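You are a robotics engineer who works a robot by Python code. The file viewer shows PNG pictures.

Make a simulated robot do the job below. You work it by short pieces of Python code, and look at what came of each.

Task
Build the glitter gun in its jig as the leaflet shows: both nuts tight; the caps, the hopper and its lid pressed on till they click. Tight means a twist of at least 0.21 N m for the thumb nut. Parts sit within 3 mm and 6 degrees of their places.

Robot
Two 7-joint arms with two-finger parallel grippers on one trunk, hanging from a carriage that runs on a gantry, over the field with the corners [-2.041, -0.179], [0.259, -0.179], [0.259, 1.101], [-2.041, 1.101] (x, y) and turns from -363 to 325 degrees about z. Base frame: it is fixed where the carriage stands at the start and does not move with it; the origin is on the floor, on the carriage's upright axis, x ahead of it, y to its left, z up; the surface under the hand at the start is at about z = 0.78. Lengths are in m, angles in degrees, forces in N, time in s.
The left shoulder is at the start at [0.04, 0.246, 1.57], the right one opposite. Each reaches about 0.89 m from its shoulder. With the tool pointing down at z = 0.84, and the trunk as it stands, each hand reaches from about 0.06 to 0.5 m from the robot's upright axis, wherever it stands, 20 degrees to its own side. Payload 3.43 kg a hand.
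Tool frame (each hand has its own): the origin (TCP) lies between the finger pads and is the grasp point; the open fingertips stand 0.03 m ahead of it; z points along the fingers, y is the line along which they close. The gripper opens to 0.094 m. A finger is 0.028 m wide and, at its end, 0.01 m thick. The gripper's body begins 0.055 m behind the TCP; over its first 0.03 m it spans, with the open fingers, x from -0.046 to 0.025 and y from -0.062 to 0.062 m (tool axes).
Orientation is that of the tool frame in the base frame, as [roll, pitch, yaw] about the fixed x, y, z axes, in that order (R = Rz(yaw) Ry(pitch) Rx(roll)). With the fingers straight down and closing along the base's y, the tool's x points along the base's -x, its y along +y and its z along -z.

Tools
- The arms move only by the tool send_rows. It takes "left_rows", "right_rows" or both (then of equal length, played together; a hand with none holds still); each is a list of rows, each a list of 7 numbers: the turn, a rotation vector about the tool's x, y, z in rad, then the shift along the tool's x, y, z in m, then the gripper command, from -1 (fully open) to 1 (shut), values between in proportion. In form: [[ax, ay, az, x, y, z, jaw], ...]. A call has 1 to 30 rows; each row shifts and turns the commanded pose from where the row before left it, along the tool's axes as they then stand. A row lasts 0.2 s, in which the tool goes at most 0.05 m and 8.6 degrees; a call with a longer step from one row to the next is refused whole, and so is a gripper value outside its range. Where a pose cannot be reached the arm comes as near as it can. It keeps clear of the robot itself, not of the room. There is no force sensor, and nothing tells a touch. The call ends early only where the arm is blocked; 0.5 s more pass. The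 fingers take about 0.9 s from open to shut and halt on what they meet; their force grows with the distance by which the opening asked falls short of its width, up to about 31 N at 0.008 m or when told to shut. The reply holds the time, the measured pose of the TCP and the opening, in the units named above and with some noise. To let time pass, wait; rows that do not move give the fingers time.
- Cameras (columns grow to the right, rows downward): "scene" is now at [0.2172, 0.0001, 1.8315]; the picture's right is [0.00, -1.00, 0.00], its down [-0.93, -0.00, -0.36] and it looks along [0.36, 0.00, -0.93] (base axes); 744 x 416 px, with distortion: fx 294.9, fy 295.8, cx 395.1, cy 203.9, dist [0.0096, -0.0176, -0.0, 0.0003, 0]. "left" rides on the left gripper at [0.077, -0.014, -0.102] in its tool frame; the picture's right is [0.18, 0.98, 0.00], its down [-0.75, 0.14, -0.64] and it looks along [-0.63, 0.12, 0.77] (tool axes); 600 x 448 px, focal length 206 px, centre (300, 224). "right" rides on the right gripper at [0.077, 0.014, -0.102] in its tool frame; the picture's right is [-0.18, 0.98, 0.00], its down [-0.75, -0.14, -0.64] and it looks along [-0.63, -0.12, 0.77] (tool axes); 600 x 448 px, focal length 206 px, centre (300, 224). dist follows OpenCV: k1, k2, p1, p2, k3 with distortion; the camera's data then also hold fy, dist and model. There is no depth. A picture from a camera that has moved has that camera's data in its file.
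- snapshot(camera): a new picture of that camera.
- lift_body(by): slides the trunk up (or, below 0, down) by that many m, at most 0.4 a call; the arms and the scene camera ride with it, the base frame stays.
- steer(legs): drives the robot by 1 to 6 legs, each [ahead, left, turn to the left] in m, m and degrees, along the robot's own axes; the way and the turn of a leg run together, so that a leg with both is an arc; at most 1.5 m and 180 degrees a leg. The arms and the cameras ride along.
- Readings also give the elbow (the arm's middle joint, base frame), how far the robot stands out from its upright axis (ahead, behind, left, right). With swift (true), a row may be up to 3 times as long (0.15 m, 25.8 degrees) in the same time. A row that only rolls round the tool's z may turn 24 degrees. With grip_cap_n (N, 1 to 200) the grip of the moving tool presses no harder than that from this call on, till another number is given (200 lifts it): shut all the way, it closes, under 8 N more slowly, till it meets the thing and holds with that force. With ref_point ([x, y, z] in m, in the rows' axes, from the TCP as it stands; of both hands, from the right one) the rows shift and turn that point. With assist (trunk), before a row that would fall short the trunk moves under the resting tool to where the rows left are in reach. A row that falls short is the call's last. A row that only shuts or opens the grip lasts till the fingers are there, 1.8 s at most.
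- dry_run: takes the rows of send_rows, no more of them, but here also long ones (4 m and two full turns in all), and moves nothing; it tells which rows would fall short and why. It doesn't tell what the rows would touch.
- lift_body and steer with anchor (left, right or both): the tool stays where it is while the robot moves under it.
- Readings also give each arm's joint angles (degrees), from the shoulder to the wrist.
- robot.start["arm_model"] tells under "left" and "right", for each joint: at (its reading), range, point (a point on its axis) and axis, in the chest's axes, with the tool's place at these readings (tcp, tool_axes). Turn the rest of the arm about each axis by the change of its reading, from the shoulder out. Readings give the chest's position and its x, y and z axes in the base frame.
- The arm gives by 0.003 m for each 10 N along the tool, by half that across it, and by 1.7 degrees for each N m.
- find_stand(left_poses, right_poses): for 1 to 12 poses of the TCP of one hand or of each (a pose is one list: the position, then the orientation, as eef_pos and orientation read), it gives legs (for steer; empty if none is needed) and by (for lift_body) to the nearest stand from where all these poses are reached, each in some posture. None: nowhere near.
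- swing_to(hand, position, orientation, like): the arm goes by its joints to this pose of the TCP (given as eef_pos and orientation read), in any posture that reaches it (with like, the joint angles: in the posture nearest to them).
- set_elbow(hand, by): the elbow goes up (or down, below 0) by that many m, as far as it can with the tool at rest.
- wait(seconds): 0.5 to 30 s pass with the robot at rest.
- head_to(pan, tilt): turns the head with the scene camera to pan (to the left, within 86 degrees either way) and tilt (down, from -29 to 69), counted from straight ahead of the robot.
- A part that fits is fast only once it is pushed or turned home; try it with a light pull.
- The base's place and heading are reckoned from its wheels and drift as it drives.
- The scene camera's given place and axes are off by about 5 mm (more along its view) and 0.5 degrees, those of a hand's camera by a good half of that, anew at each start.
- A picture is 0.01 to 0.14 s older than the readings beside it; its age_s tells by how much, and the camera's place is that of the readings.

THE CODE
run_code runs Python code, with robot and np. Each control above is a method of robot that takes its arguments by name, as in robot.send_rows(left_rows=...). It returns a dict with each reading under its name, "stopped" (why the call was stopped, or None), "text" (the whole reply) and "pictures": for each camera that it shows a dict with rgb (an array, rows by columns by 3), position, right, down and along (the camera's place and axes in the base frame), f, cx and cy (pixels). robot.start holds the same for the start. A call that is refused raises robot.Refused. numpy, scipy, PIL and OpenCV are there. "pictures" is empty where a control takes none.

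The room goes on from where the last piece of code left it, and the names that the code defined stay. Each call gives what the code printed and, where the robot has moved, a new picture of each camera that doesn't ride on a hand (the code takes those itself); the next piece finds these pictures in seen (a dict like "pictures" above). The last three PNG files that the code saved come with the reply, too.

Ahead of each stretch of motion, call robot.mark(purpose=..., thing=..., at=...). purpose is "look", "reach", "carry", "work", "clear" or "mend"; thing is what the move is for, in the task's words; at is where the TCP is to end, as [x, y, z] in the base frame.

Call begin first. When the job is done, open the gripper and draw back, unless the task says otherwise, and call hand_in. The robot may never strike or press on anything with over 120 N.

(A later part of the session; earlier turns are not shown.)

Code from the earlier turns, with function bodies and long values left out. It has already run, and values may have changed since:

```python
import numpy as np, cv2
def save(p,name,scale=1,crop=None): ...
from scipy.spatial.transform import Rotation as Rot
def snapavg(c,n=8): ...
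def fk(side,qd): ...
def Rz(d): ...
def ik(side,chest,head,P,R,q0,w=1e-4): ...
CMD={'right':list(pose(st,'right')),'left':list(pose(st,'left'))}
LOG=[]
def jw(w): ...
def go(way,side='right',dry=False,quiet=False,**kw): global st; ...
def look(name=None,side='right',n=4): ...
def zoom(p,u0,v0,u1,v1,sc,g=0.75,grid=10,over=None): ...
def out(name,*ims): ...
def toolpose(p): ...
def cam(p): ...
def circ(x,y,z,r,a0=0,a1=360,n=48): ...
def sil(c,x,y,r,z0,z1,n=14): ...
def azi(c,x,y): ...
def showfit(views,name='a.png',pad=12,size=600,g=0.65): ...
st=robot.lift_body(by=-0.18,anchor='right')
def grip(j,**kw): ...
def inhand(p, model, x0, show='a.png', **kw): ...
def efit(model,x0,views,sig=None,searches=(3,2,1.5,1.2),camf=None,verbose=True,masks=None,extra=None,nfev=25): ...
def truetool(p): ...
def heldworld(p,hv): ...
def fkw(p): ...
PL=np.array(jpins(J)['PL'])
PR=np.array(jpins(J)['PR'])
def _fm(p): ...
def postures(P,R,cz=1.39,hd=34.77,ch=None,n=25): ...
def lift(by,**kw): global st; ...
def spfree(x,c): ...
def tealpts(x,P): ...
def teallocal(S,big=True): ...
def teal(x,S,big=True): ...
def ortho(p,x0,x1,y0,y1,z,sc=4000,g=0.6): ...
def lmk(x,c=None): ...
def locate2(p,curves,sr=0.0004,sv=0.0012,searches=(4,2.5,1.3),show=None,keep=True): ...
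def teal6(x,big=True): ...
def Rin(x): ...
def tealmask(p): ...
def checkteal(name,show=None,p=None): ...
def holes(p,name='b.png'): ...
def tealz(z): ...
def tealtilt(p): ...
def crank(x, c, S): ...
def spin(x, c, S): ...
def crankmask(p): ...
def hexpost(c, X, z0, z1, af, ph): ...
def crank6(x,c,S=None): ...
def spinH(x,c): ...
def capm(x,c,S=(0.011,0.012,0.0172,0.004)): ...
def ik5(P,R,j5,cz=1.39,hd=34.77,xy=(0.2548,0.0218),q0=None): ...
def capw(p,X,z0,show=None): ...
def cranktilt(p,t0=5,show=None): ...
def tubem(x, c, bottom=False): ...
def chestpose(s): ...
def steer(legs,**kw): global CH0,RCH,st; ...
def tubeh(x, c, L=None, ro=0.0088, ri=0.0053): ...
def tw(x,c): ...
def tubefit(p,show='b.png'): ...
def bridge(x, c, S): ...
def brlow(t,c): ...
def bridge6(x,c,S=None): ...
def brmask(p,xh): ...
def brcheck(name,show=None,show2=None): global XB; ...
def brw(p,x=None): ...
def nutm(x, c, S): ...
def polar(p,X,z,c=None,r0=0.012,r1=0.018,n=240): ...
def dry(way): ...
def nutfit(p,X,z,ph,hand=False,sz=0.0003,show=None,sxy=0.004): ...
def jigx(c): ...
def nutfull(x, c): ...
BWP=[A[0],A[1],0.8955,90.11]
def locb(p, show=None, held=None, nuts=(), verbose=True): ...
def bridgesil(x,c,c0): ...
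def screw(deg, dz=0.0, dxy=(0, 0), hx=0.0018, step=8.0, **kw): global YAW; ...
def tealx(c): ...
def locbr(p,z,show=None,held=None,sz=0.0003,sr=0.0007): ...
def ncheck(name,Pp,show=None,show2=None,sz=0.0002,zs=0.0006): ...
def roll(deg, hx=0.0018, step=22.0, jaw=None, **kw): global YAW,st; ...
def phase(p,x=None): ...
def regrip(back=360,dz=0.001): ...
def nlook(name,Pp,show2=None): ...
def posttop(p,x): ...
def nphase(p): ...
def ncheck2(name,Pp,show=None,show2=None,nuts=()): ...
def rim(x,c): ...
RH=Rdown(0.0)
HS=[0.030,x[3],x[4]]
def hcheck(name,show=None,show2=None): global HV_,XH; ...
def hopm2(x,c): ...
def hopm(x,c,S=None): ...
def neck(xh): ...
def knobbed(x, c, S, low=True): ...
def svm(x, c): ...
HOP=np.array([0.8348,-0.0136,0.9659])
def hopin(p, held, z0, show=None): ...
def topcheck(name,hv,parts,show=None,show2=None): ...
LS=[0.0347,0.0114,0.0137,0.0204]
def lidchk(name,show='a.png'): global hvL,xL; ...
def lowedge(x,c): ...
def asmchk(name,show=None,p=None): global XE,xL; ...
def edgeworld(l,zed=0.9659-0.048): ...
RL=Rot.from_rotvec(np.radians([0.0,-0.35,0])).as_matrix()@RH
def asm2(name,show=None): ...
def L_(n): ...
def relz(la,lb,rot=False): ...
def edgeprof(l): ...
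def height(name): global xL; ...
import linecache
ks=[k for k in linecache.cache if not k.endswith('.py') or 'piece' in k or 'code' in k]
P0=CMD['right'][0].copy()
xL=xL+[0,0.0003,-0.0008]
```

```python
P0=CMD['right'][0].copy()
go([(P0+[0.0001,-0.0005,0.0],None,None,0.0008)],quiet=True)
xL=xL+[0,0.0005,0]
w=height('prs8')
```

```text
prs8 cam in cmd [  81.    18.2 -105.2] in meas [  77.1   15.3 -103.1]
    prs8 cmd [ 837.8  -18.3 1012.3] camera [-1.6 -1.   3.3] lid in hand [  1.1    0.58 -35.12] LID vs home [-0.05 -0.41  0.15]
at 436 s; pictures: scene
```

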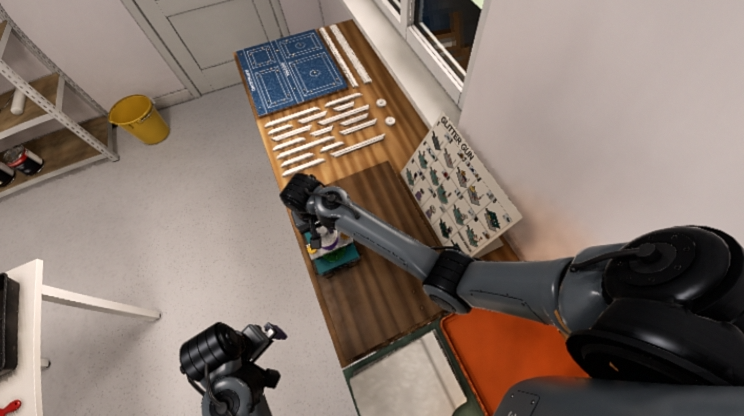

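```python
P0=CMD['right'][0].copy()
go([(P0+[0.0004,0.00025,0.0],None,jw(0.0275),0.0008)],quiet=True)
xL=xL+[0,-0.0005,0]
w=height('prs9'); print(st['right_joint angles'],st['right_gripper_width'])
```

```text
prs9 cam in cmd [  79.8   18.  -105.7] in meas [  76.2   14.5 -103. ]
    prs9 cmd [ 838.2  -18.  1012.3] camera [-0.59 -0.41  3.11] lid in hand [  0.19  -0.16 -35.26] LID vs home [ 0.05 -0.56 -0.18]
[24.2, -3.6, -6.1, 71.8, -8.0, -96.3, 39.9] 0.0269
at 437 s; pictures: scene
```

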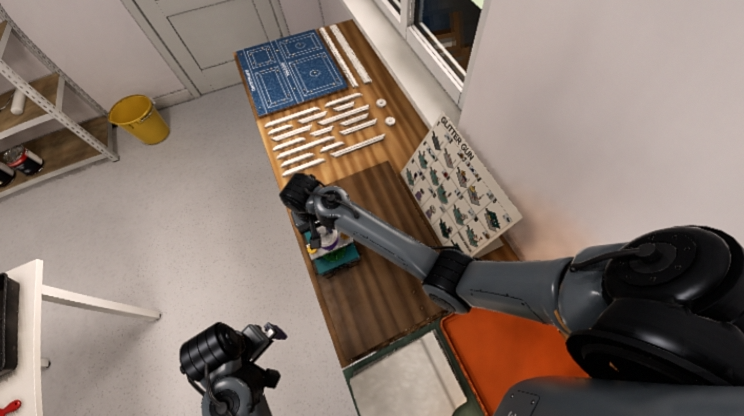

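```python
grip(1.0,grip_cap_n=1.0)
w=height('prs10'); print(st['right_joint angles'],st['right_gripper_width'])
```

```text
t 438.5 pos [ 0.834  -0.0148  1.0146] err mm [-4.2  3.2  2.3] rot err [-0.2   0.35  0.1 ] w 0.0232 q [24.2, -3.6, -6.1, 71.8, -8.0, -96.3, 39.9] chest z 1.4927
prs10 cam in cmd [  79.8   18.  -105.8] in meas [  76.2   14.5 -103.1]
    prs10 cmd [ 838.2  -18.  1012.3] camera [-0.68 -0.39  3.21] lid in hand [  0.29   0.02 -35.23] LID vs home [ 0.06 -0.36 -0.05]
[24.2, -3.6, -6.1, 71.8, -8.0, -96.3, 39.9] 0.0232
at 439 s; pictures: scene
```

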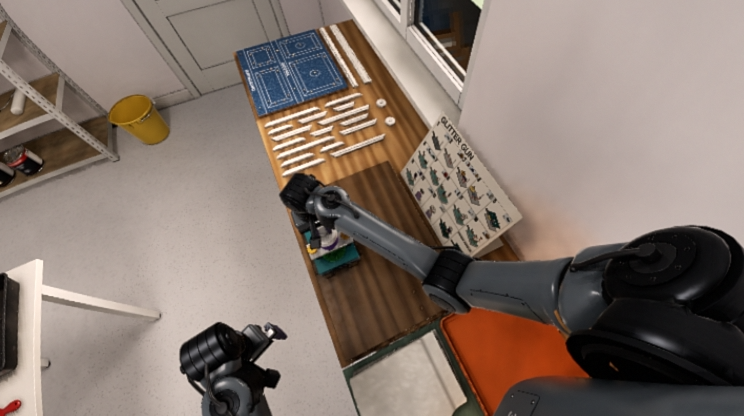

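```python
P0=CMD['right'][0].copy()
go([(P0+[0,0,0.0005],None,1.0,0.0003)],quiet=True)
w=height('prs11'); print(st['right_joint angles'],st['right_gripper_width'],st['right_eef_pos'],st['chest position'], relz(L_('prs10'),LOG[-1]))
```

```text
prs11 cam in cmd [  79.6   17.8 -105.3] in meas [  76.1   14.6 -103. ]
    prs11 cmd [ 838.2  -18.  1012.8] camera [-0.65 -0.36  3.21] lid in hand [  0.29   0.01 -35.23] LID vs home [ 0.09 -0.34 -0.05]
[24.2, -3.7, -6.0, 71.8, -8.1, -96.3, 39.9] 0.0233 [0.8341, -0.0149, 1.0146] [0.2514, -0.1011, 1.4927] [0.02 0.02 0.01]
at 439 s; pictures: scene
```

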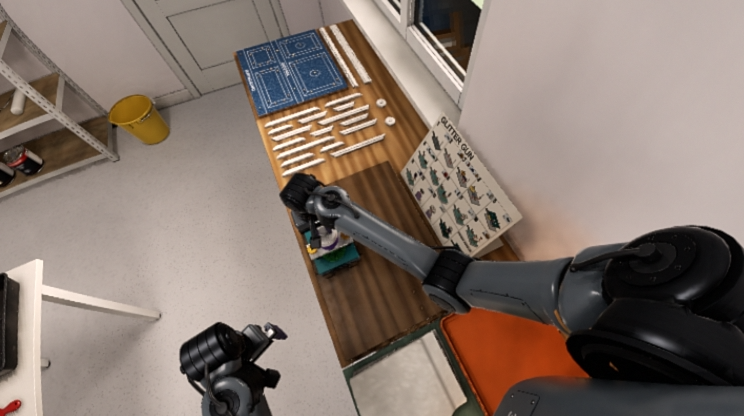

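```python
P0=CMD['right'][0].copy()
go([(P0+[0,0,0.0004],None,1.0,0.0003)],quiet=True)
w=height('prs12'); print(st['right_joint angles'],st['right_gripper_width'],st['right_eef_pos'],st['chest position'], relz(L_('prs10'),LOG[-1]))
```

```text
prs12 cam in cmd [  82.5   16.7 -104.6] in meas [ 78.   12.5 -99.8]
    prs12 cmd [ 838.2  -18.  1013.2] camera [-0.59 -0.4   4.58] lid in hand [  0.24  -0.04 -35.19] LID vs home [ 0.1  -0.43  1.36]
[24.2, -3.7, -6.0, 72.0, -8.1, -96.5, 39.9] 0.0233 [0.8331, -0.0141, 1.0175] [0.2514, -0.1011, 1.4927] [ 0.13 -0.01  1.16]
at 440 s; pictures: scene
```

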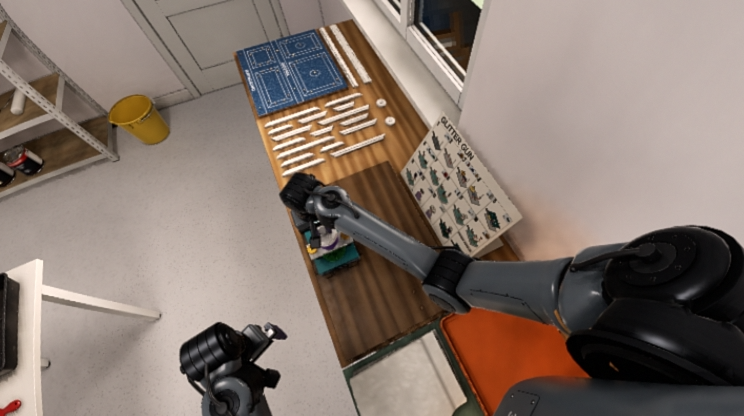

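```python
grip(jw(0.030))
w=height('prs13'); print(relz(L_('prs12'),LOG[-1]))
for i,dz in enumerate([0.0038,0.0008,0.0007,0.0005,0.0005,0.0005]):
    P0=CMD['right'][0].copy()
    go([(P0+[-0.00005,0,-dz],None,None,0.0013)],quiet=True)
    if i==0: xL=xL+[0,0,0.0028]
    w=height('prt%d'%i)
    if w[2]<0.95: break
```

```text
t 441.0 pos [ 0.8331 -0.0141  1.0173] err mm [-5.1  3.9  4.1] rot err [-0.2   0.35  0.1 ] w 0.0319 q [24.2, -3.7, -6.1, 72.0, -8.0, -96.5, 39.9] chest z 1.4927
prs13 cam in cmd [  82.5   16.7 -104.5] in meas [ 78.   12.5 -99.9]
    prs13 cmd [ 838.2  -18.  1013.2] camera [-0.66 -0.44  4.43] lid in hand [  0.07  -0.07 -35.12] LID vs home [-0.14 -0.5   1.28]
[-0.08 -0.05 -0.09]
prt0 cam in cmd [  81.    17.  -105.9] in meas [  77.7   13.6 -100.6]
    prt0 cmd [ 838.2  -18.  1009.4] camera [-0.04 -0.54  1.58] lid in hand [ -0.37  -0.05 -32.15] LID vs home [ 0.04 -0.58  1.4 ]
prt1 cam in cmd [  79.7   18.  -107.3] in meas [  76.4   14.1 -101.4]
    prt1 cmd [ 838.1  -18.  1008.6] camera [-0.06 -0.72  1.2 ] lid in hand [ -0.37  -0.04 -32.07] LID vs home [ 0.02 -0.75  1.1 ]
prt2 cam in cmd [  79.3   18.2 -107.5] in meas [  76.8   15.1 -102.1]
    prt2 cmd [ 838.1  -18.  1007.9] camera [ 0.11 -0.68  0.8 ] lid in hand [ -0.34  -0.04 -32.14] LID vs home [ 0.22 -0.71  0.63]
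at 443 s; pictures: scene
```

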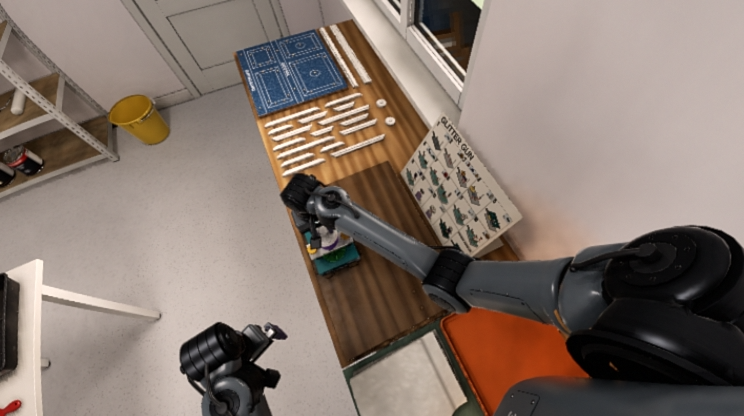

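```python
P0=CMD['right'][0].copy()
go([(P0+[0.0001,0,0.0040],None,None,0.002)],quiet=True)
xL=xL+[0,0,-0.0015]
w=height('prt_off')
```

```text
prt_off cam in cmd [  80.6   17.8 -104.4] in meas [  77.1   15.6 -102.2]
    prt_off cmd [ 838.2  -18.  1011.9] camera [-0.77 -1.35  1.79] lid in hand [  0.3    0.42 -33.72] LID vs home [-0.02 -0.92  0.04]
at 444 s; pictures: scene
```

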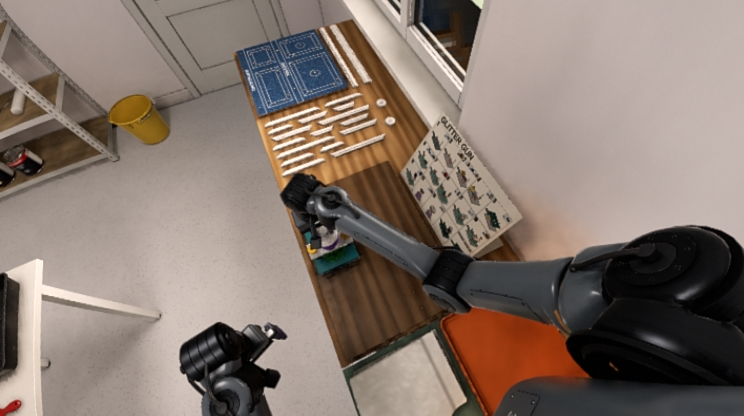

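```python
for n in ['asm19','prs6','prs7','prs8','prs9','prs13','prt_off']:
    l=L_(n); xL=inhand(l,lambda x,c:knobbed(x[:3],c,LS),[0,0,-0.0345],masks=[_fm(l)],searches=(4,3,2,1.3),sig=[.004,.004,.004],show=None,verbose=False); XE=np.array([xL[0],xL[1],0])
    import io,contextlib
    with contextlib.redirect_stdout(io.StringIO()): asmchk('',None,p=l)
    print(n,'edge-hole',np.round(edgeworld(l)[0],2),'edge-lid in hand',np.round((XE[:2]-xL[:2])*1e3,2))
grip(1.0,grip_cap_n=6)
w=height('fr0'); print(st['right_gripper_width'])
go([(CMD['right'][0],None,1.0)]*3,grip_cap_n=1.3,quiet=True)
w=height('fr1'); print(st['right_gripper_width'])
go([(CMD['right'][0]+[-0.0001,0,-0.0025],None,1.0,0.0009)],quiet=True)
w=height('fr2'); print(st['right_gripper_width'])
```

```text
asm19 edge-hole [0.29 0.01] edge-lid in hand [-0.03 -0.06]
prs6 edge-hole [0.62 0.2 ] edge-lid in hand [-0.03  0.  ]
prs7 edge-hole [0.46 0.29] edge-lid in hand [-0.14 -0.06]
prs8 edge-hole [0.5 0.4] edge-lid in hand [-0.11 -0.09]
prs9 edge-hole [0.73 0.19] edge-lid in hand [-0.05  0.11]
prs13 edge-hole [0.81 0.16] edge-lid in hand [-0.03 -0.13]
prt_off edge-hole [ 0.53 -0.13] edge-lid in hand [-0.14  0.04]
t 444.9 pos [ 0.834  -0.016   1.0139] err mm [-4.2  2.   2. ] rot err [-0.2   0.35  0.1 ] w 0.023 q [24.1, -3.6, -6.1, 71.7, -8.0, -96.2, 39.8] chest z 1.4927
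fr0 cam in cmd [  80.6   17.9 -104.6] in meas [  77.1   15.6 -102.2]
    fr0 cmd [ 838.2  -18.  1011.9] camera [-0.51 -1.33  2.12] lid in hand [  0.02   0.13 -33.83] LID vs home [-0.04 -1.19  0.26]
0.023
fr1 cam in cmd [  80.5   17.9 -104.6] in meas [  77.1   15.4 -102.2]
    fr1 cmd [ 838.2  -18.  1011.9] camera [-0.52 -1.4   2.26] lid in hand [  0.04   0.12 -33.91] LID vs home [-0.03 -1.27  0.32]
0.0235
fr2 cam in cmd [  80.9   18.7 -105.3] in meas [  77.5   15.1 -100.7]
    fr2 cmd [ 838.1  -18.  1009.4] camera [-0.38 -0.74  1.68] lid in hand [  0.03   0.03 -33.49] LID vs home [ 0.1  -0.7   0.16]
0.0234
at 447 s; pictures: scene
```

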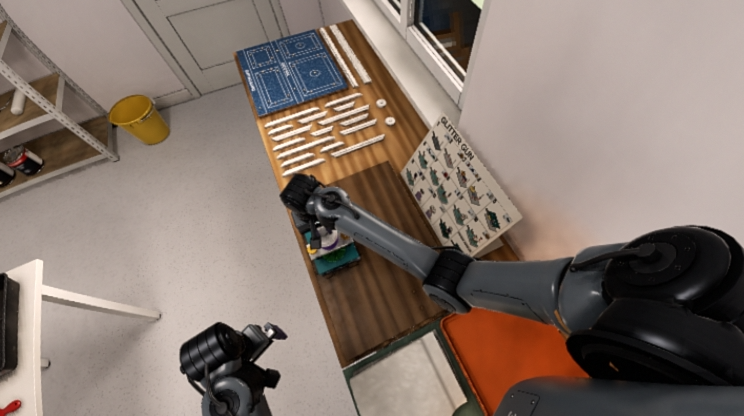

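```python
for n in ['prs9','prs10','prs11','prt_off','fr0','fr1','fr2']:
    l=L_(n); xL=inhand(l,lambda x,c:knobbed(x[:3],c,LS),[0,0,-0.0345],masks=[_fm(l)],searches=(4,3,2,1.3),sig=[.004,.004,.004],show=None,verbose=False); XE=np.array([xL[0],xL[1],0])
    with contextlib.redirect_stdout(io.StringIO()): asmchk('',None,p=l)
    hole=np.array([BWP[0]+l['br'][0],BWP[1]+l['br'][1]])
    print(n,'edge-hole',np.round(edgeworld(l)[0],2),'top-hole',np.round((heldworld(l,xL)[:2]-hole)*1e3,2),'edge-lid in hand',np.round((XE[:2]-xL[:2])*1e3,2),'tilt',np.round(np.degrees(Rot.from_matrix(truetool(l)[1]@RH.T).as_rotvec()),2))
# hopper's shape, from the pictures of it standing on the board
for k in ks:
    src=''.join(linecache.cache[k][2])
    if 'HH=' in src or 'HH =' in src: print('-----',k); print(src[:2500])
```

```text
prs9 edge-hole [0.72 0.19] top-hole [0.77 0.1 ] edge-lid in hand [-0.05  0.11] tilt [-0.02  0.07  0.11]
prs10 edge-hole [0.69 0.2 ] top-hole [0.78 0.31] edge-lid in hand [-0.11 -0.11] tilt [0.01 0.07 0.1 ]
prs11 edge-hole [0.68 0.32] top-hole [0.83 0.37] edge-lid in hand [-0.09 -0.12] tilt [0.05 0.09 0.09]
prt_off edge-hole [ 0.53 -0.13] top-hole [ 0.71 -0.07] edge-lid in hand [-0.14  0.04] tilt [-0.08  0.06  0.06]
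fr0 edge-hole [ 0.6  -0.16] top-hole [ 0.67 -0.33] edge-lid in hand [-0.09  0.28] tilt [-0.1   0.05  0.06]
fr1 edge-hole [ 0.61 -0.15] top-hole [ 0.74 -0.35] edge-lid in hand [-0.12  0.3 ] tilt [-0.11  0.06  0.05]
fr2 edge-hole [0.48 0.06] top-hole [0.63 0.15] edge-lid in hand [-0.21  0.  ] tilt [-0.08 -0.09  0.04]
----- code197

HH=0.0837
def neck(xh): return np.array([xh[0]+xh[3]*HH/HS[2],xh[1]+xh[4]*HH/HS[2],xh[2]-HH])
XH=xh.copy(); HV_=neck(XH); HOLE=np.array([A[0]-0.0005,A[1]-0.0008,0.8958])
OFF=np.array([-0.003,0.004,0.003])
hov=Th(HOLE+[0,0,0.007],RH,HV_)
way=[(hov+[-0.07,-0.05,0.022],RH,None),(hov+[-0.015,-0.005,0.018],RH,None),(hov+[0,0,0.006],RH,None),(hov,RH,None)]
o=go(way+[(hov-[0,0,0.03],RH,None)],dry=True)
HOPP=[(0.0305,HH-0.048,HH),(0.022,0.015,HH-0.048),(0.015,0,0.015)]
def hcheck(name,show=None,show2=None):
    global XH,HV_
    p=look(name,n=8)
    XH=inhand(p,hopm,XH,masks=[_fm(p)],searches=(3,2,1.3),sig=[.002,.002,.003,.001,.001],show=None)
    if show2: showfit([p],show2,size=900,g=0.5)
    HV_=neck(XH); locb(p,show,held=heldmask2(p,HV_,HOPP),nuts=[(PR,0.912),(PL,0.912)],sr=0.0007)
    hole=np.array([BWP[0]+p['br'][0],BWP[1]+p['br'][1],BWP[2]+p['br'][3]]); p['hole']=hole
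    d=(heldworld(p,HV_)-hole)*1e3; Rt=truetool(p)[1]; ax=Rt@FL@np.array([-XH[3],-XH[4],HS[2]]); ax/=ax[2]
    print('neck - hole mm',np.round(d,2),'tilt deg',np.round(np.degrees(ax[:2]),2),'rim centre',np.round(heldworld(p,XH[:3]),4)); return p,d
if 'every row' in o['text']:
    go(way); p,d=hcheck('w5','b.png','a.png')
at 447 s; pictures: none, as the robot has not moved
```

```python
xL=np.array([0.00003,0.00003,-0.0335])
grip(jw(0.030))
w=height('fr3'); print(st['right_gripper_width'],st['right_eef_pos'],relz(L_('fr2'),LOG[-1]))
```

```text
t 448.9 pos [ 0.8334 -0.0145  1.0126] err mm [-4.7  3.5  3.2] rot err [-0.3   0.25  0.1 ] w 0.0333 q [24.1, -3.5, -6.3, 71.5, -7.9, -95.9, 39.9] chest z 1.4927
fr3 cam in cmd [  81.    18.9 -105.2] in meas [  76.8   14.9 -101.7]
    fr3 cmd [ 838.1  -18.  1009.4] camera [-0.92 -0.69  0.38] lid in hand [  0.65  -0.53 -32.28] LID vs home [ 0.18 -1.21  0.07]
0.0333 [0.8334, -0.0145, 1.0126] [-0.56  0.07 -1.29]
at 449 s; pictures: scene
```

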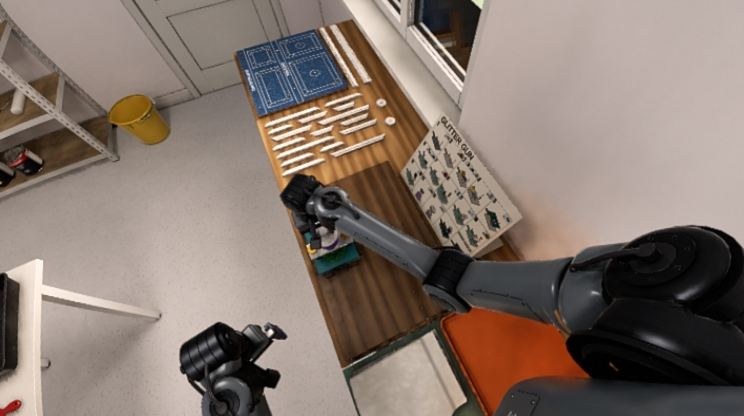

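```python
print('posts',PL,PR); print(robot.start['arm_model']['right'])
def Rp(a,yaw=0): return Rot.from_rotvec([0,0,np.radians(yaw)]).as_matrix()@Rot.from_rotvec([0,-np.radians(a),0]).as_matrix()@RH
print(np.round(Rp(82),2))
P0=CMD['right'][0].copy()
for yaw in(0,15,25):
    u=np.array([np.cos(np.radians(yaw)),np.sin(np.radians(yaw)),0]); Hc=np.array([0.8379,-0.0179,0])
    way=[(P0+[0,0,0.028],RL,jw(0.05),0.015),(Hc-0.045*u+[0,0,1.03],Rp(30,yaw*.4),jw(0.085)),(Hc-0.08*u+[0,0,0.975],Rp(65,yaw*.8),None),(Hc-0.08*u+[0,0,0.942],Rp(82,yaw),None),(Hc-0.012*u+[0,0,0.934],Rp(82,yaw),None),(Hc-0.012*u+[0,0,0.96],Rp(82,yaw),None)]
    print(yaw); dry(way)
```

```text
posts [0.83470557 0.04011323 0.91349812] [ 0.83491583 -0.06559352  0.91349812]
{'at': [14.54, 1.21, 5.71, 84.58, -1.69, -99.17, -4.17], 'range': [[-66.0, 170.0], [-23.0, 147.0], [-147.0, 147.0], [2.0, 144.0], [-84.0, 84.0], [-115.0, 115.0], [-172.0, 172.0]], 'point': [[0.04, -0.1732, 0.0], [0.04, -0.2462, 0.0], [0.0655, -0.2483, -0.0983], [0.1551, -0.2564, -0.32], [0.438, -0.2854, -0.3058], [0.515, -0.291, -0.2934], [0.515, -0.291, -0.3484]], 'axis': [[0.0, -1.0, 0.0], [-0.968, 0.0, -0.251], [0.2509, -0.0211, -0.9678], [-0.1016, -0.9948, -0.0047], [0.1588, -0.0116, -0.9872], [-0.0726, -0.9974, 0.0], [0.0, 0.0, -1.0]], 'slides': [False, False, False, False, False, False, False], 'tcp': [0.515, -0.291, -0.4834], 'tool_axes': [[-1.0, -0.0001, 0.0], [-0.0001, 1.0, 0.0], [0.0, 0.0, -1.0]]}
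[[-0.14  0.    0.99]
 [ 0.    1.    0.  ]
 [-0.99  0.   -0.14]]
0
17 every row is in reach
15
17 every row is in reach
25
17 every row is in reach
at 449 s; pictures: scene
```

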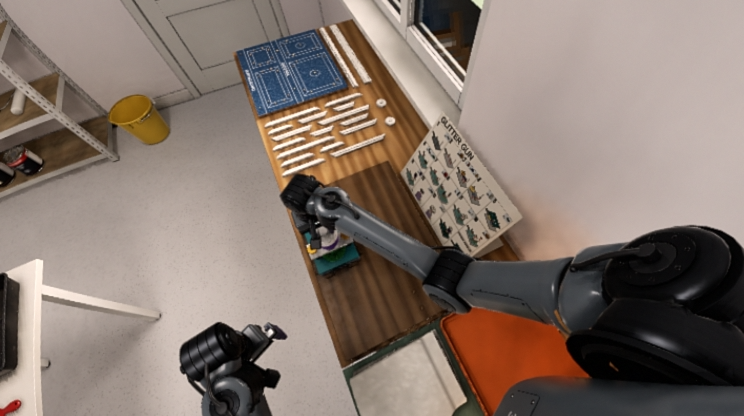

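```python
ch=np.array(st['chest position']); hd=st['robot x, y, heading'][2]
for yaw in(0,15,25,35):
    u=np.array([np.cos(np.radians(yaw)),np.sin(np.radians(yaw)),0]); Hc=np.array([0.8349,-0.0139,0]); q=np.array(st['right_joint angles'])
    print('yaw',yaw)
    for P_,R_ in [(Hc+[0,0,1.04],RL),(Hc-0.045*u+[0,0,1.03],Rp(30,yaw*.4)),(Hc-0.065*u+[0,0,1.0],Rp(48,yaw*.6)),(Hc-0.08*u+[0,0,0.975],Rp(65,yaw*.8)),(Hc-0.08*u+[0,0,0.945],Rp(82,yaw)),(Hc-0.012*u+[0,0,0.937],Rp(82,yaw))]:
        q,e_=ik('right',ch,hd,P_,R_,q,w=1e-3); pts=[Rz(hd)@k+ch for k in fk('right',q)[2]]
        print('  ',np.round(q),round(e_,4),'elbow',np.round(pts[3],2),'wrist',np.round(pts[5],3),'camera',np.round(P_+R_@[0.077,0.014,-0.102],3))
sc=snapavg('scene',6); out('a.png',zoom(sc,255,150,400,300,6,0.7))
print([ (k[0][0].round(3),k[0][-1].round(3)) for k in tealx(cam(LOG[-1]))][:6])
```

```text
yaw 0
   [  24.   -4.   -6.   75.   -8. -100.   40.] 0.0002 elbow [ 0.53 -0.21  1.2 ] wrist [ 0.834 -0.014  1.23 ] camera [0.757 0.    1.142]
   [ 18.  20. -44.  96.   9. -84.  60.] 0.008 elbow [ 0.54 -0.34  1.19] wrist [ 0.696 -0.014  1.195] camera [0.672 0.    1.08 ]
   [ 38.  28. -91.  92.  37. -80.  74.] 0.0115 elbow [ 0.62 -0.34  1.25] wrist [ 0.63  -0.014  1.129] camera [0.643 0.    1.011]
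   [  54.   15. -131.   79.   53.  -90.   92.] 0.0077 elbow [ 0.65 -0.25  1.28] wrist [ 0.583 -0.014  1.056] camera [0.63  0.    0.948]
   [  53.    3. -144.   63.   29.  -98.  125.] 0.0187 elbow [ 0.62 -0.2   1.27] wrist [ 0.567 -0.011  0.974] camera [0.643 0.    0.883]
   [  51.    5. -139.   51.   26.  -86.  126.] 0.0011 elbow [ 0.62 -0.21  1.26] wrist [ 0.635 -0.014  0.964] camera [0.711 0.    0.875]
yaw 15
   [  24.   -4.   -6.   75.   -8. -100.   40.] 0.0002 elbow [ 0.53 -0.21  1.2 ] wrist [ 0.834 -0.014  1.23 ] camera [0.757 0.    1.142]
   [ 14.  20. -39.  98.   6. -80.  53.] 0.0073 elbow [ 0.52 -0.35  1.18] wrist [ 0.698 -0.036  1.195] camera [ 0.673 -0.024  1.08 ]
   [ 21.  28. -70.  95.  47. -64.  42.] 0.0109 elbow [ 0.56 -0.38  1.2 ] wrist [ 0.634 -0.054  1.128] camera [ 0.644 -0.037  1.011]
   [ 19.  24. -81.  83.  67. -43.  37.] 0.0035 elbow [ 0.54 -0.36  1.19] wrist [ 0.59  -0.071  1.056] camera [ 0.632 -0.047  0.948]
   [ 17.  15. -86.  59.  75. -23.  47.] 0.0045 elbow [ 0.51 -0.32  1.17] wrist [ 0.576 -0.083  0.972] camera [ 0.646 -0.05   0.883]
   [ 22.  10. -82.  45.  65. -20.  56.] 0.0023 elbow [ 0.52 -0.28  1.18] wrist [ 0.642 -0.066  0.964] camera [ 0.712 -0.032  0.875]
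yaw 25
   [  24.   -4.   -6.   75.   -8. -100.   40.] 0.0002 elbow [ 0.53 -0.21  1.2 ] wrist [ 0.834 -0.014  1.23 ] camera [0.757 0.    1.142]
   [ 11.  19. -34.  99.   3. -78.  48.] 0.0066 elbow [ 0.51 -0.36  1.18] wrist [ 0.702 -0.05   1.195] camera [ 0.676 -0.04   1.08 ]
   [ 11.  28. -57.  98.  38. -56.  36.] 0.0084 elbow [ 0.52 -0.4   1.19] wrist [ 0.641 -0.079  1.128] camera [ 0.649 -0.061  1.011]
   [  8.  28. -65.  89.  52. -31.  33.] 0.003 elbow [ 0.5  -0.4   1.18] wrist [ 0.601 -0.107  1.056] camera [ 0.64  -0.077  0.948]
   [  9.  22. -69.  69.  59.  -5.  41.] 0.0042 elbow [ 0.49 -0.37  1.17] wrist [ 0.592 -0.127  0.972] camera [ 0.655 -0.082  0.883]
   [ 15.  15. -66.  55.  53.  -3.  46.] 0.0018 elbow [ 0.51 -0.32  1.17] wrist [ 0.654 -0.099  0.964] camera [ 0.717 -0.053  0.875]
yaw 35
   [  24.   -4.   -6.   75.   -8. -100.   40.] 0.0002 elbow [ 0.53 -0.21  1.2 ] wrist [ 0.834 -0.014  1.23 ] camera [0.757 0.    1.142]
   [  8.  18. -29. 100.   0. -76.  43.] 0.0058 elbow [ 0.5  -0.36  1.17] wrist [ 0.707 -0.063  1.195] camera [ 0.68  -0.055  1.08 ]
   [  4.  28. -45. 100.  27. -51.  32.] 0.0063 elbow [ 0.49 -0.41  1.18] wrist [ 0.651 -0.102  1.128] camera [ 0.658 -0.084  1.011]
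   [ -0.  30. -51.  93.  36. -23.  30.] 0.0029 elbow [ 0.47 -0.43  1.19] wrist [ 0.618 -0.141  1.056] camera [ 0.652 -0.106  0.948]
   [  1.  25. -54.  74.  41.   8.  35.] 0.0041 elbow [ 0.47 -0.41  1.18] wrist [ 0.615 -0.168  0.972] camera [ 0.67  -0.112  0.883]
   [ 10.  18. -52.  61.  36.  10.  38.] 0.0014 elbow [ 0.5  -0.35  1.17] wrist [ 0.671 -0.129  0.964] camera [ 0.726 -0.073  0.875]
[(array([ 0.787, -0.08 ,  0.829]), array([ 0.993, -0.08 ,  0.829])), (array([0.787, 0.055, 0.829]), array([0.993, 0.056, 0.829])), (array([ 0.78 , -0.074,  0.824]), array([0.78 , 0.049, 0.824])), (array([ 1.   , -0.073,  0.829]), array([0.999, 0.049, 0.829])), (array([ 0.99 , -0.063,  0.829]), array([ 0.99 , -0.065,  0.829])), (array([0.99 , 0.041, 0.829]), array([0.99 , 0.039, 0.829]))]
at 449 s; pictures: a.png
```

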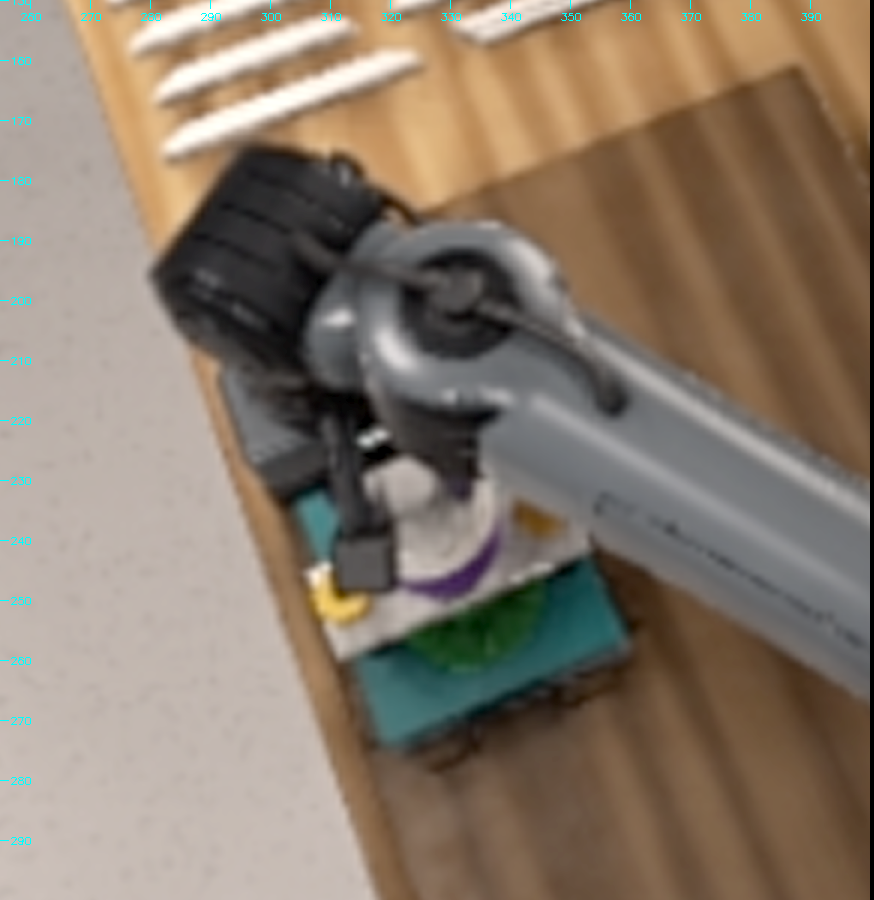

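```python
YW=30; U=np.array([np.cos(np.radians(YW)),np.sin(np.radians(YW)),0]); RSD=Rp(82,YW)
Hc=np.array([0.8349,-0.0139,0])-[-0.003,0.004,0.003]
P0=CMD['right'][0].copy()
way=[(P0+[0,0,0.008],None,None,0.008),(P0+[0,0,0.030],RL,jw(0.06),0.022),(Hc-0.04*U+[0,0,1.035],Rp(28,YW*.5),jw(0.086)),(Hc-0.08*U+[0,0,0.985],Rp(62,YW*.9),None),(Hc-0.085*U+[0,0,0.948],RSD,None)]
dry(way)
robot.mark(purpose='mend',thing='hopper',at=[float(v) for v in np.array([0.8349,-0.0139,0.936])-0.012*U])
go(way,grip_cap_n=200)
p=look('side0',n=8); save(p,'a.png',2); print(st['right_elbow'])
```

```text
14 every row is in reach
t 452.3 pos [ 0.7596 -0.0571  0.9482] err mm [-4.7  3.3  3.2] rot err [-0.12  0.39 -0.01] w 0.0865 q [11.8, 26.6, -76.7, 70.4, 59.5, -6.0, 46.2] chest z 1.4957
side0 cam in cmd [  74.1   19.1 -104.6] in meas [  77.6   13.8 -101.2]
[0.5083, -0.392, 1.1863]
at 452 s; pictures: scene, a.png
```

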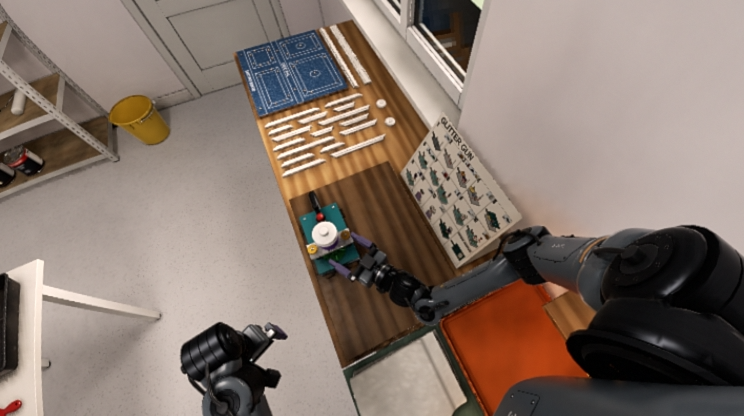

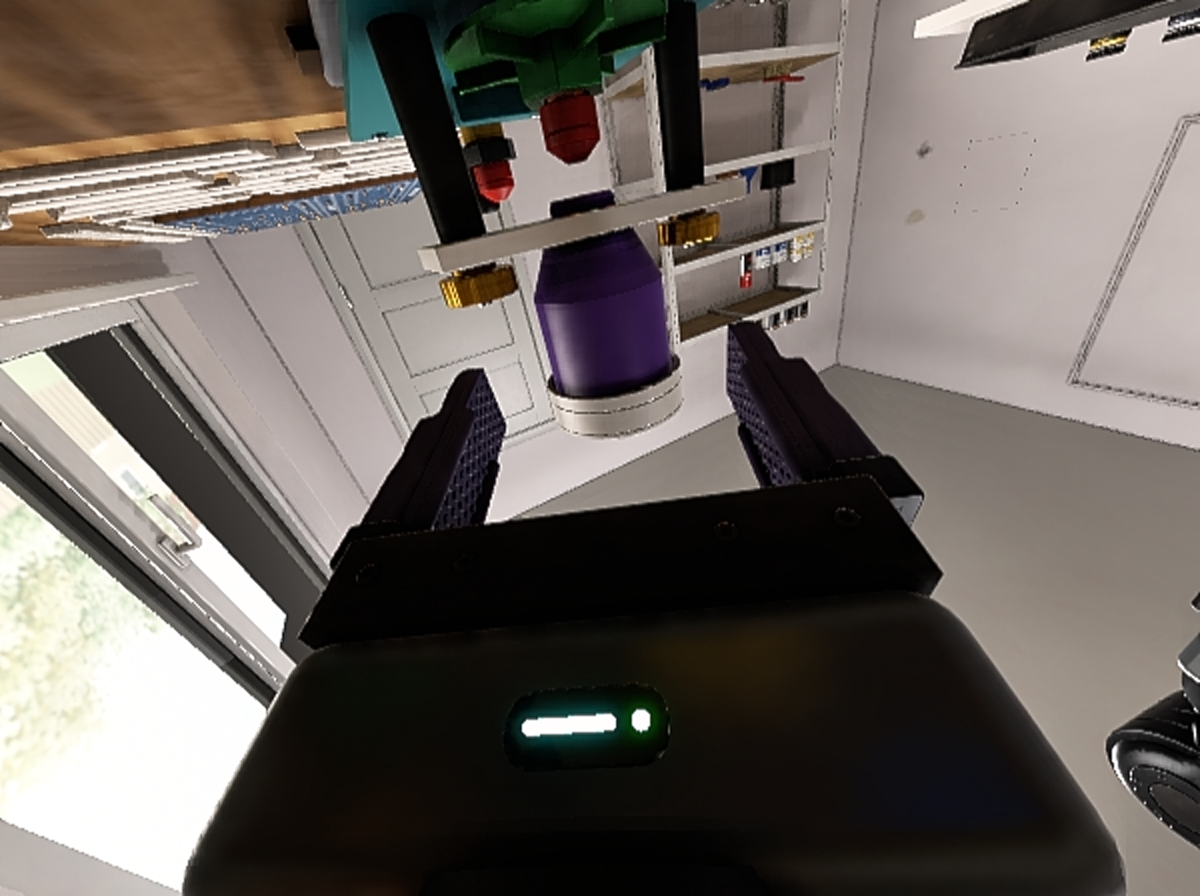

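```python
z=zoom(p,200,30,385,225,6,0.55,grid=0)[::-1,::-1]
out('a.png',np.ascontiguousarray(z))
out('b.png',np.ascontiguousarray(zoom(p,205,80,380,165,9,0.5,grid=0)[::-1,::-1]))
```

```text
at 452 s; pictures: a.png, b.png
```

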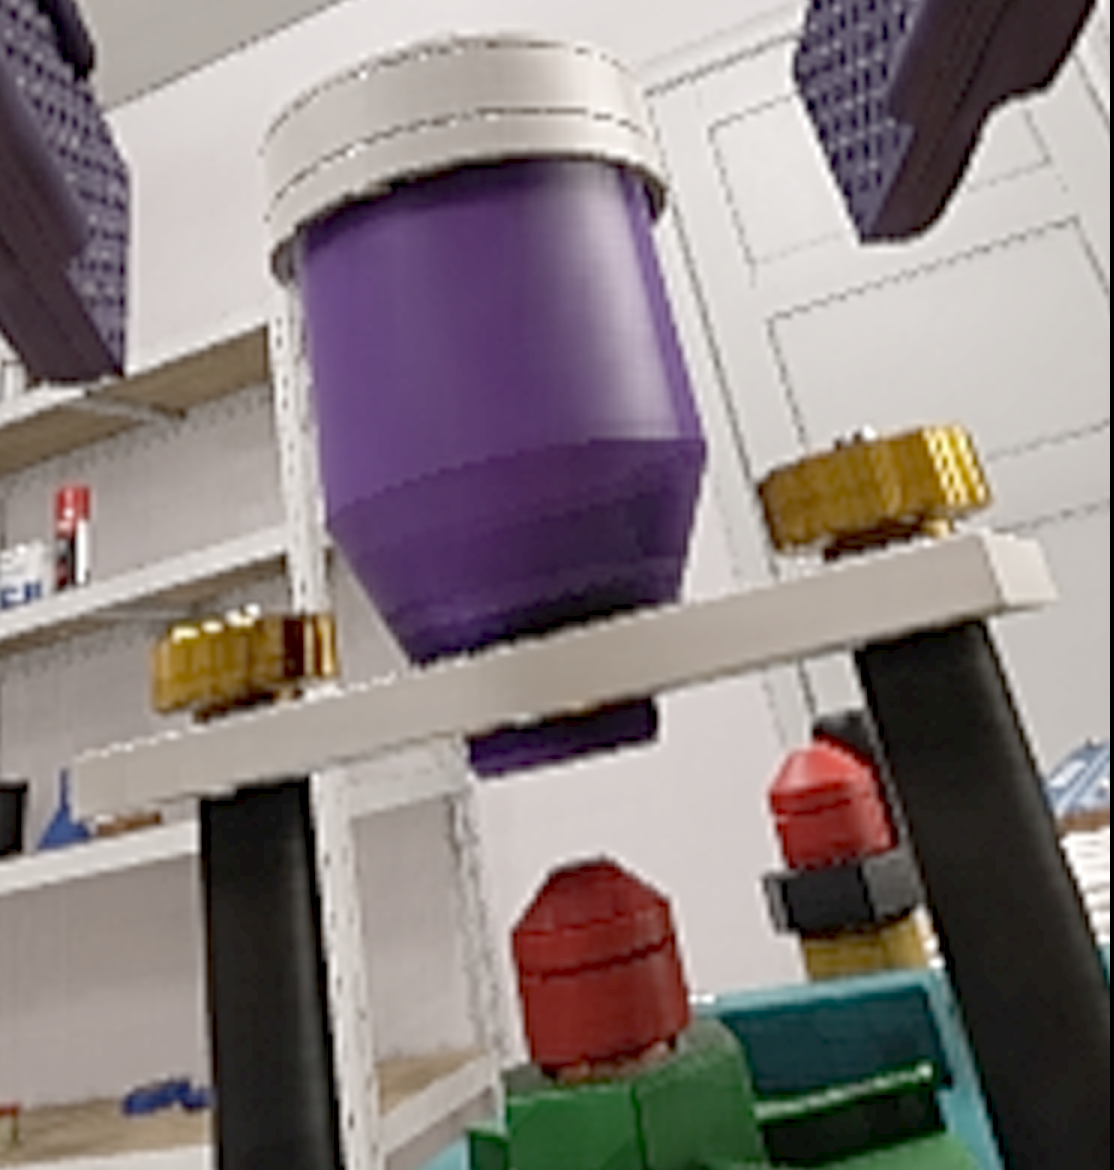

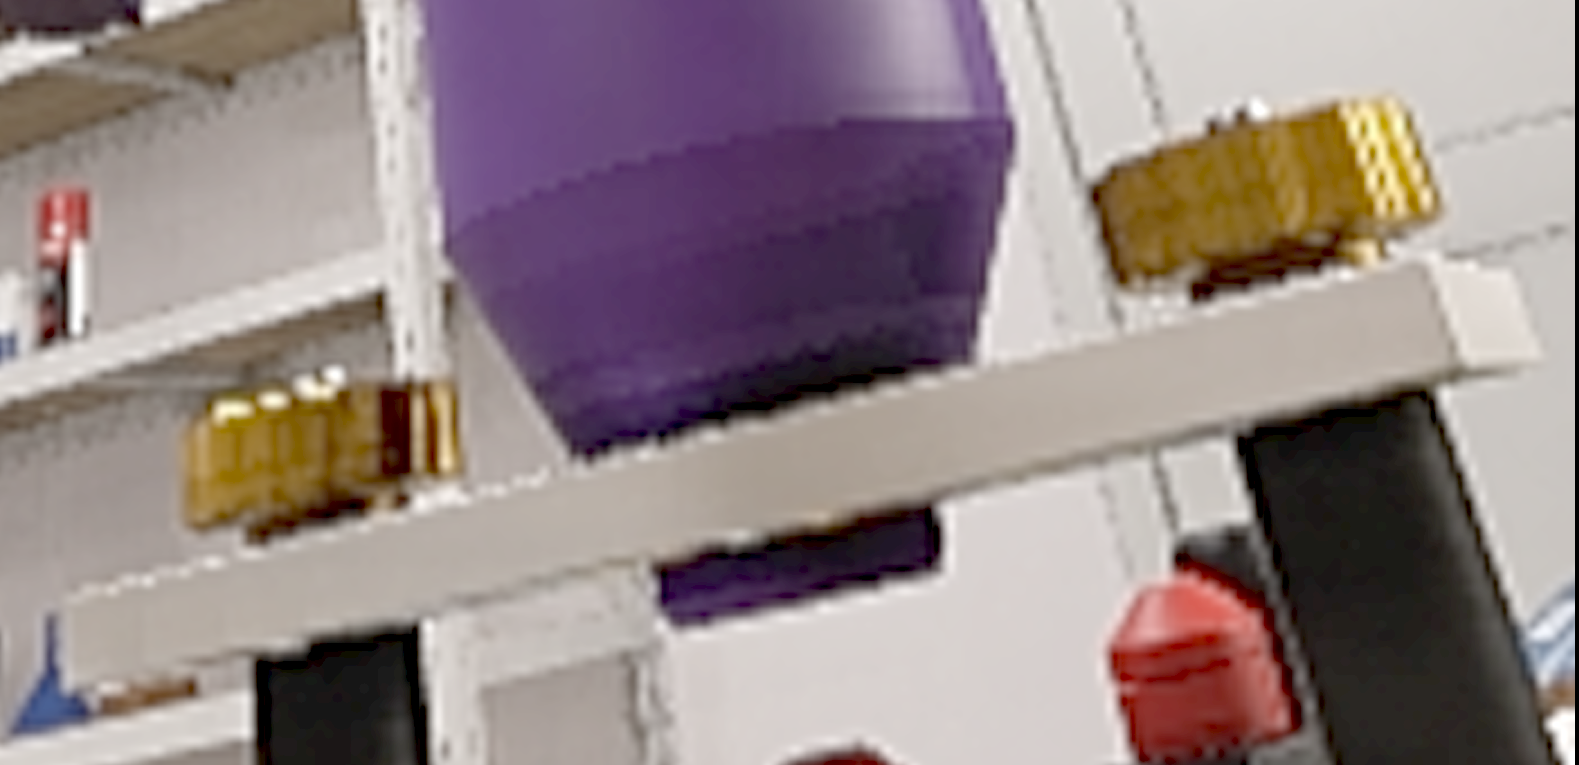

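```python
def sidem(x,c):
    # x: rim centre (world); body, its lower edge and the lid's lower edge
    a=azi(c,x[0],x[1]); z=x[2]
    o=sil(c,x[0],x[1],HS[0],z-0.045,z-0.012,24)
    o.append(circ(x[0],x[1],z-0.048,HS[0],a-60,a+60,30)); o.append(circ(x[0],x[1],z-0.006,LS[0],a-70,a+70,40))
    return o
def sidefit(p,x0,show='a.png',searches=(5,3,2,1.3)):
    x=efit(sidem,x0,[p],masks=[_fm(p)],searches=searches,sig=[.004,.004,.004],verbose=False)
    P,R=toolpose(p); d=x-P
    print('hopper rim from TCP mm: along',round(d@U*1e3,2),'left',round(d@np.cross([0,0,1],U)*1e3,2),'up',round(d[2]*1e3,2),'n',efit.n,'mad',round(efit.mad,2),'tilt',np.round(np.degrees(Rot.from_matrix(R@RSD.T).as_rotvec()),2))
    if show: showfit([p],show,size=800,g=0.55)
    return x,d
xs_,d=sidefit(p,HOP+[-0.0015,-0.0003,0]); print(xs_,toolpose(p)[0],p['meas'][0])
```

```text
hopper rim from TCP mm: along 88.41 left -1.39 up 19.44 n 116 mad 0.21 tilt [-0.03  0.35 -0.02]
[ 0.83748599 -0.01443185  0.96706777] [ 0.76022756 -0.05743453  0.94762977] [ 0.7596 -0.0571  0.9482]
at 452 s; pictures: a.png
```

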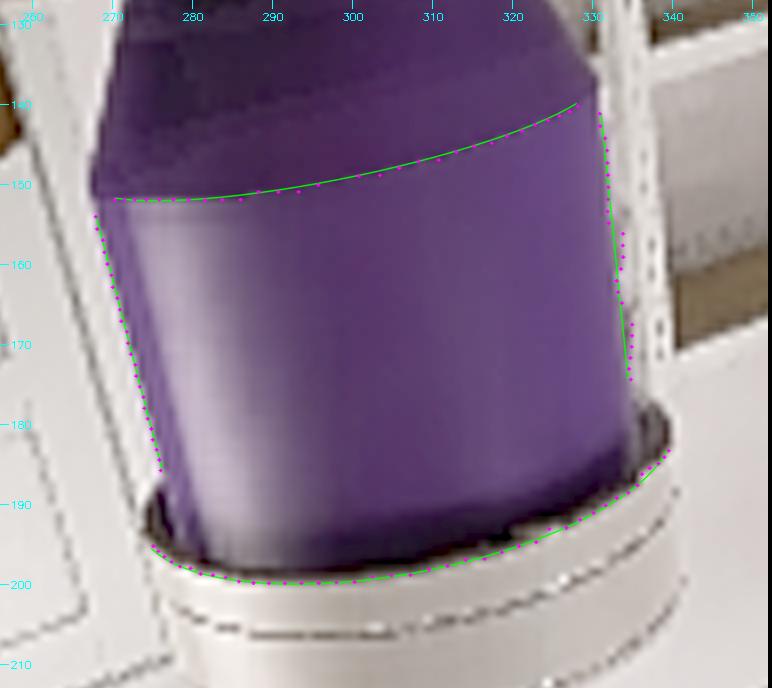

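```python
LV=np.cross([0,0,1],U)
P0=CMD['right'][0].copy()
Pg=P0+0.0745*U-0.001*LV+[0,0,-0.0108]
way=[(P0+0.03*U-0.001*LV+[0,0,-0.009],None,jw(0.080),0.016),(Pg-0.012*U,None,jw(0.074),0.017),(Pg,None,jw(0.070),0.006)]
dry(way); go(way)
p=look('side1',n=8); xs_,d=sidefit(p,xs_,'b.png'); save(p,'a.png',2)
```

```text
6 every row is in reach
t 453.9 pos [ 0.8254 -0.0194  0.9367] err mm [-3.9  4.6  2.5] rot err [ 0.17 -0.02 -0.11] w 0.0701 q [18.8, 18.8, -74.1, 54.6, 52.6, -3.1, 52.4] chest z 1.4952
side1 cam in cmd [  74.6   21.4 -103.6] in meas [  76.8   15.  -102.3]
hopper rim from TCP mm: along 12.18 left -1.48 up 29.55 n 38 mad 0.27 tilt [0.25 0.05 0.05]
at 454 s; pictures: scene, b.png, a.png
```

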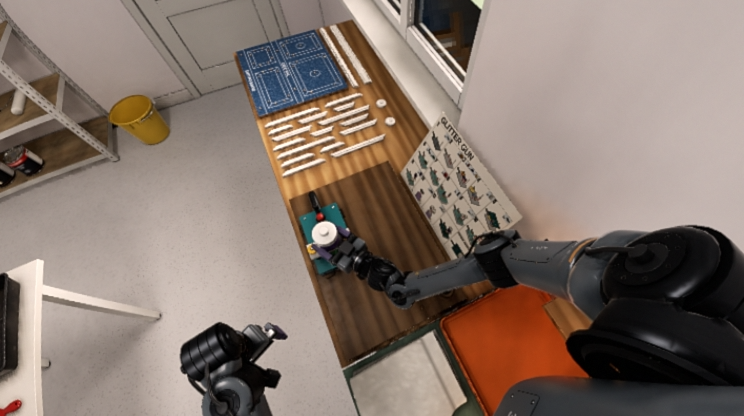

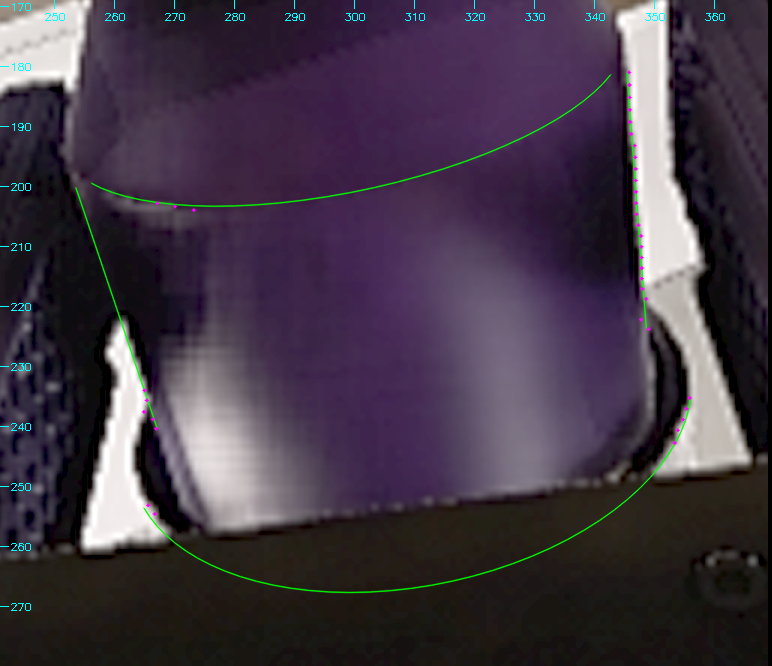

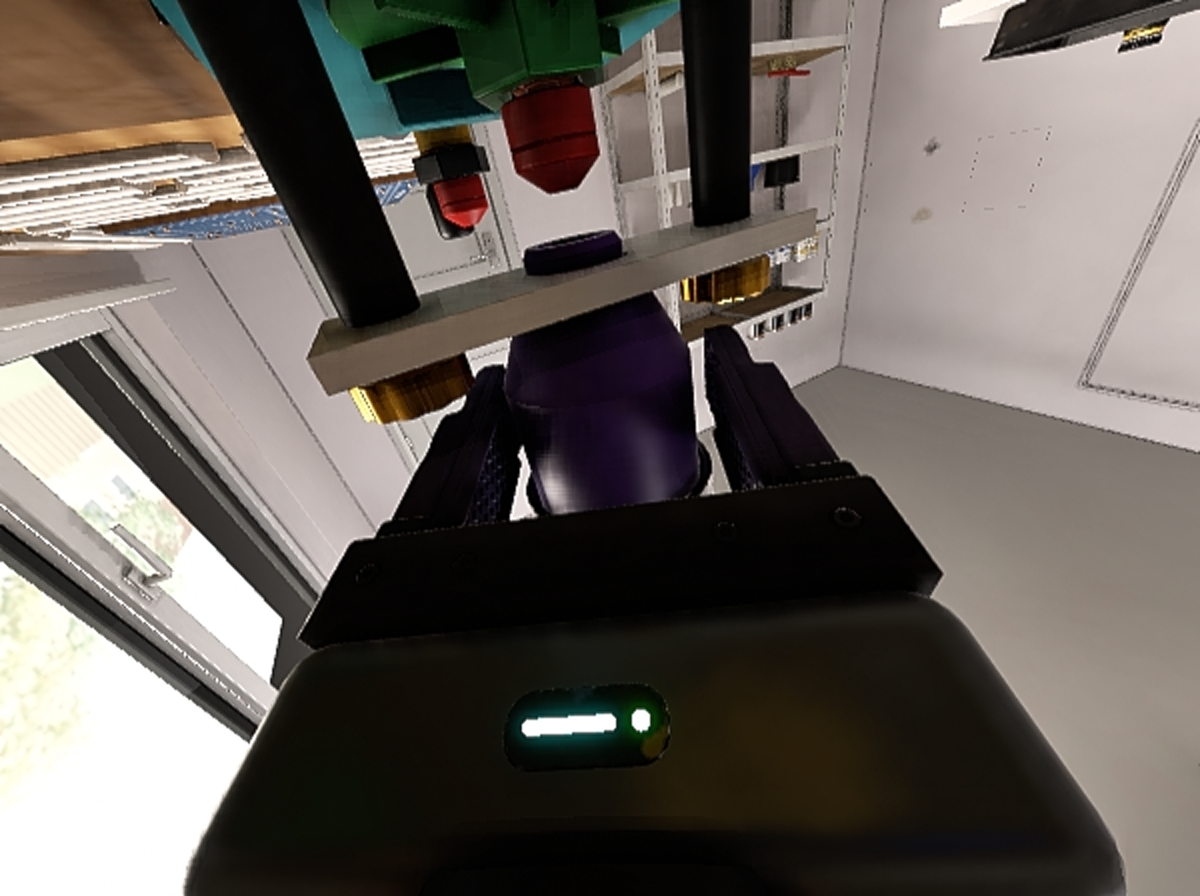

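```python
P0=CMD['right'][0].copy()
go([(P0-0.0011*LV+[0,0,-0.0008],None,jw(0.066),0.002)])
p=look('side2',n=8); xs_,d=sidefit(p,xs_,None,searches=(3,2,1.3))
out('a.png',zoom(p,245,70,330,150,12,0.45))
```

```text
t 454.9 pos [ 0.8253 -0.0216  0.9368] err mm [-4.6  3.4  3.4] rot err [ 0.17 -0.02 -0.11] w 0.0663 q [18.8, 18.9, -74.0, 54.5, 52.5, -3.0, 52.5] chest z 1.4952
side2 cam in cmd [  74.2   21.  -103.2] in meas [  77.1   15.4 -100.7]
hopper rim from TCP mm: along 12.85 left 0.02 up 30.67 n 23 mad 0.28 tilt [0.07 0.11 0.03]
at 455 s; pictures: scene, a.png
```

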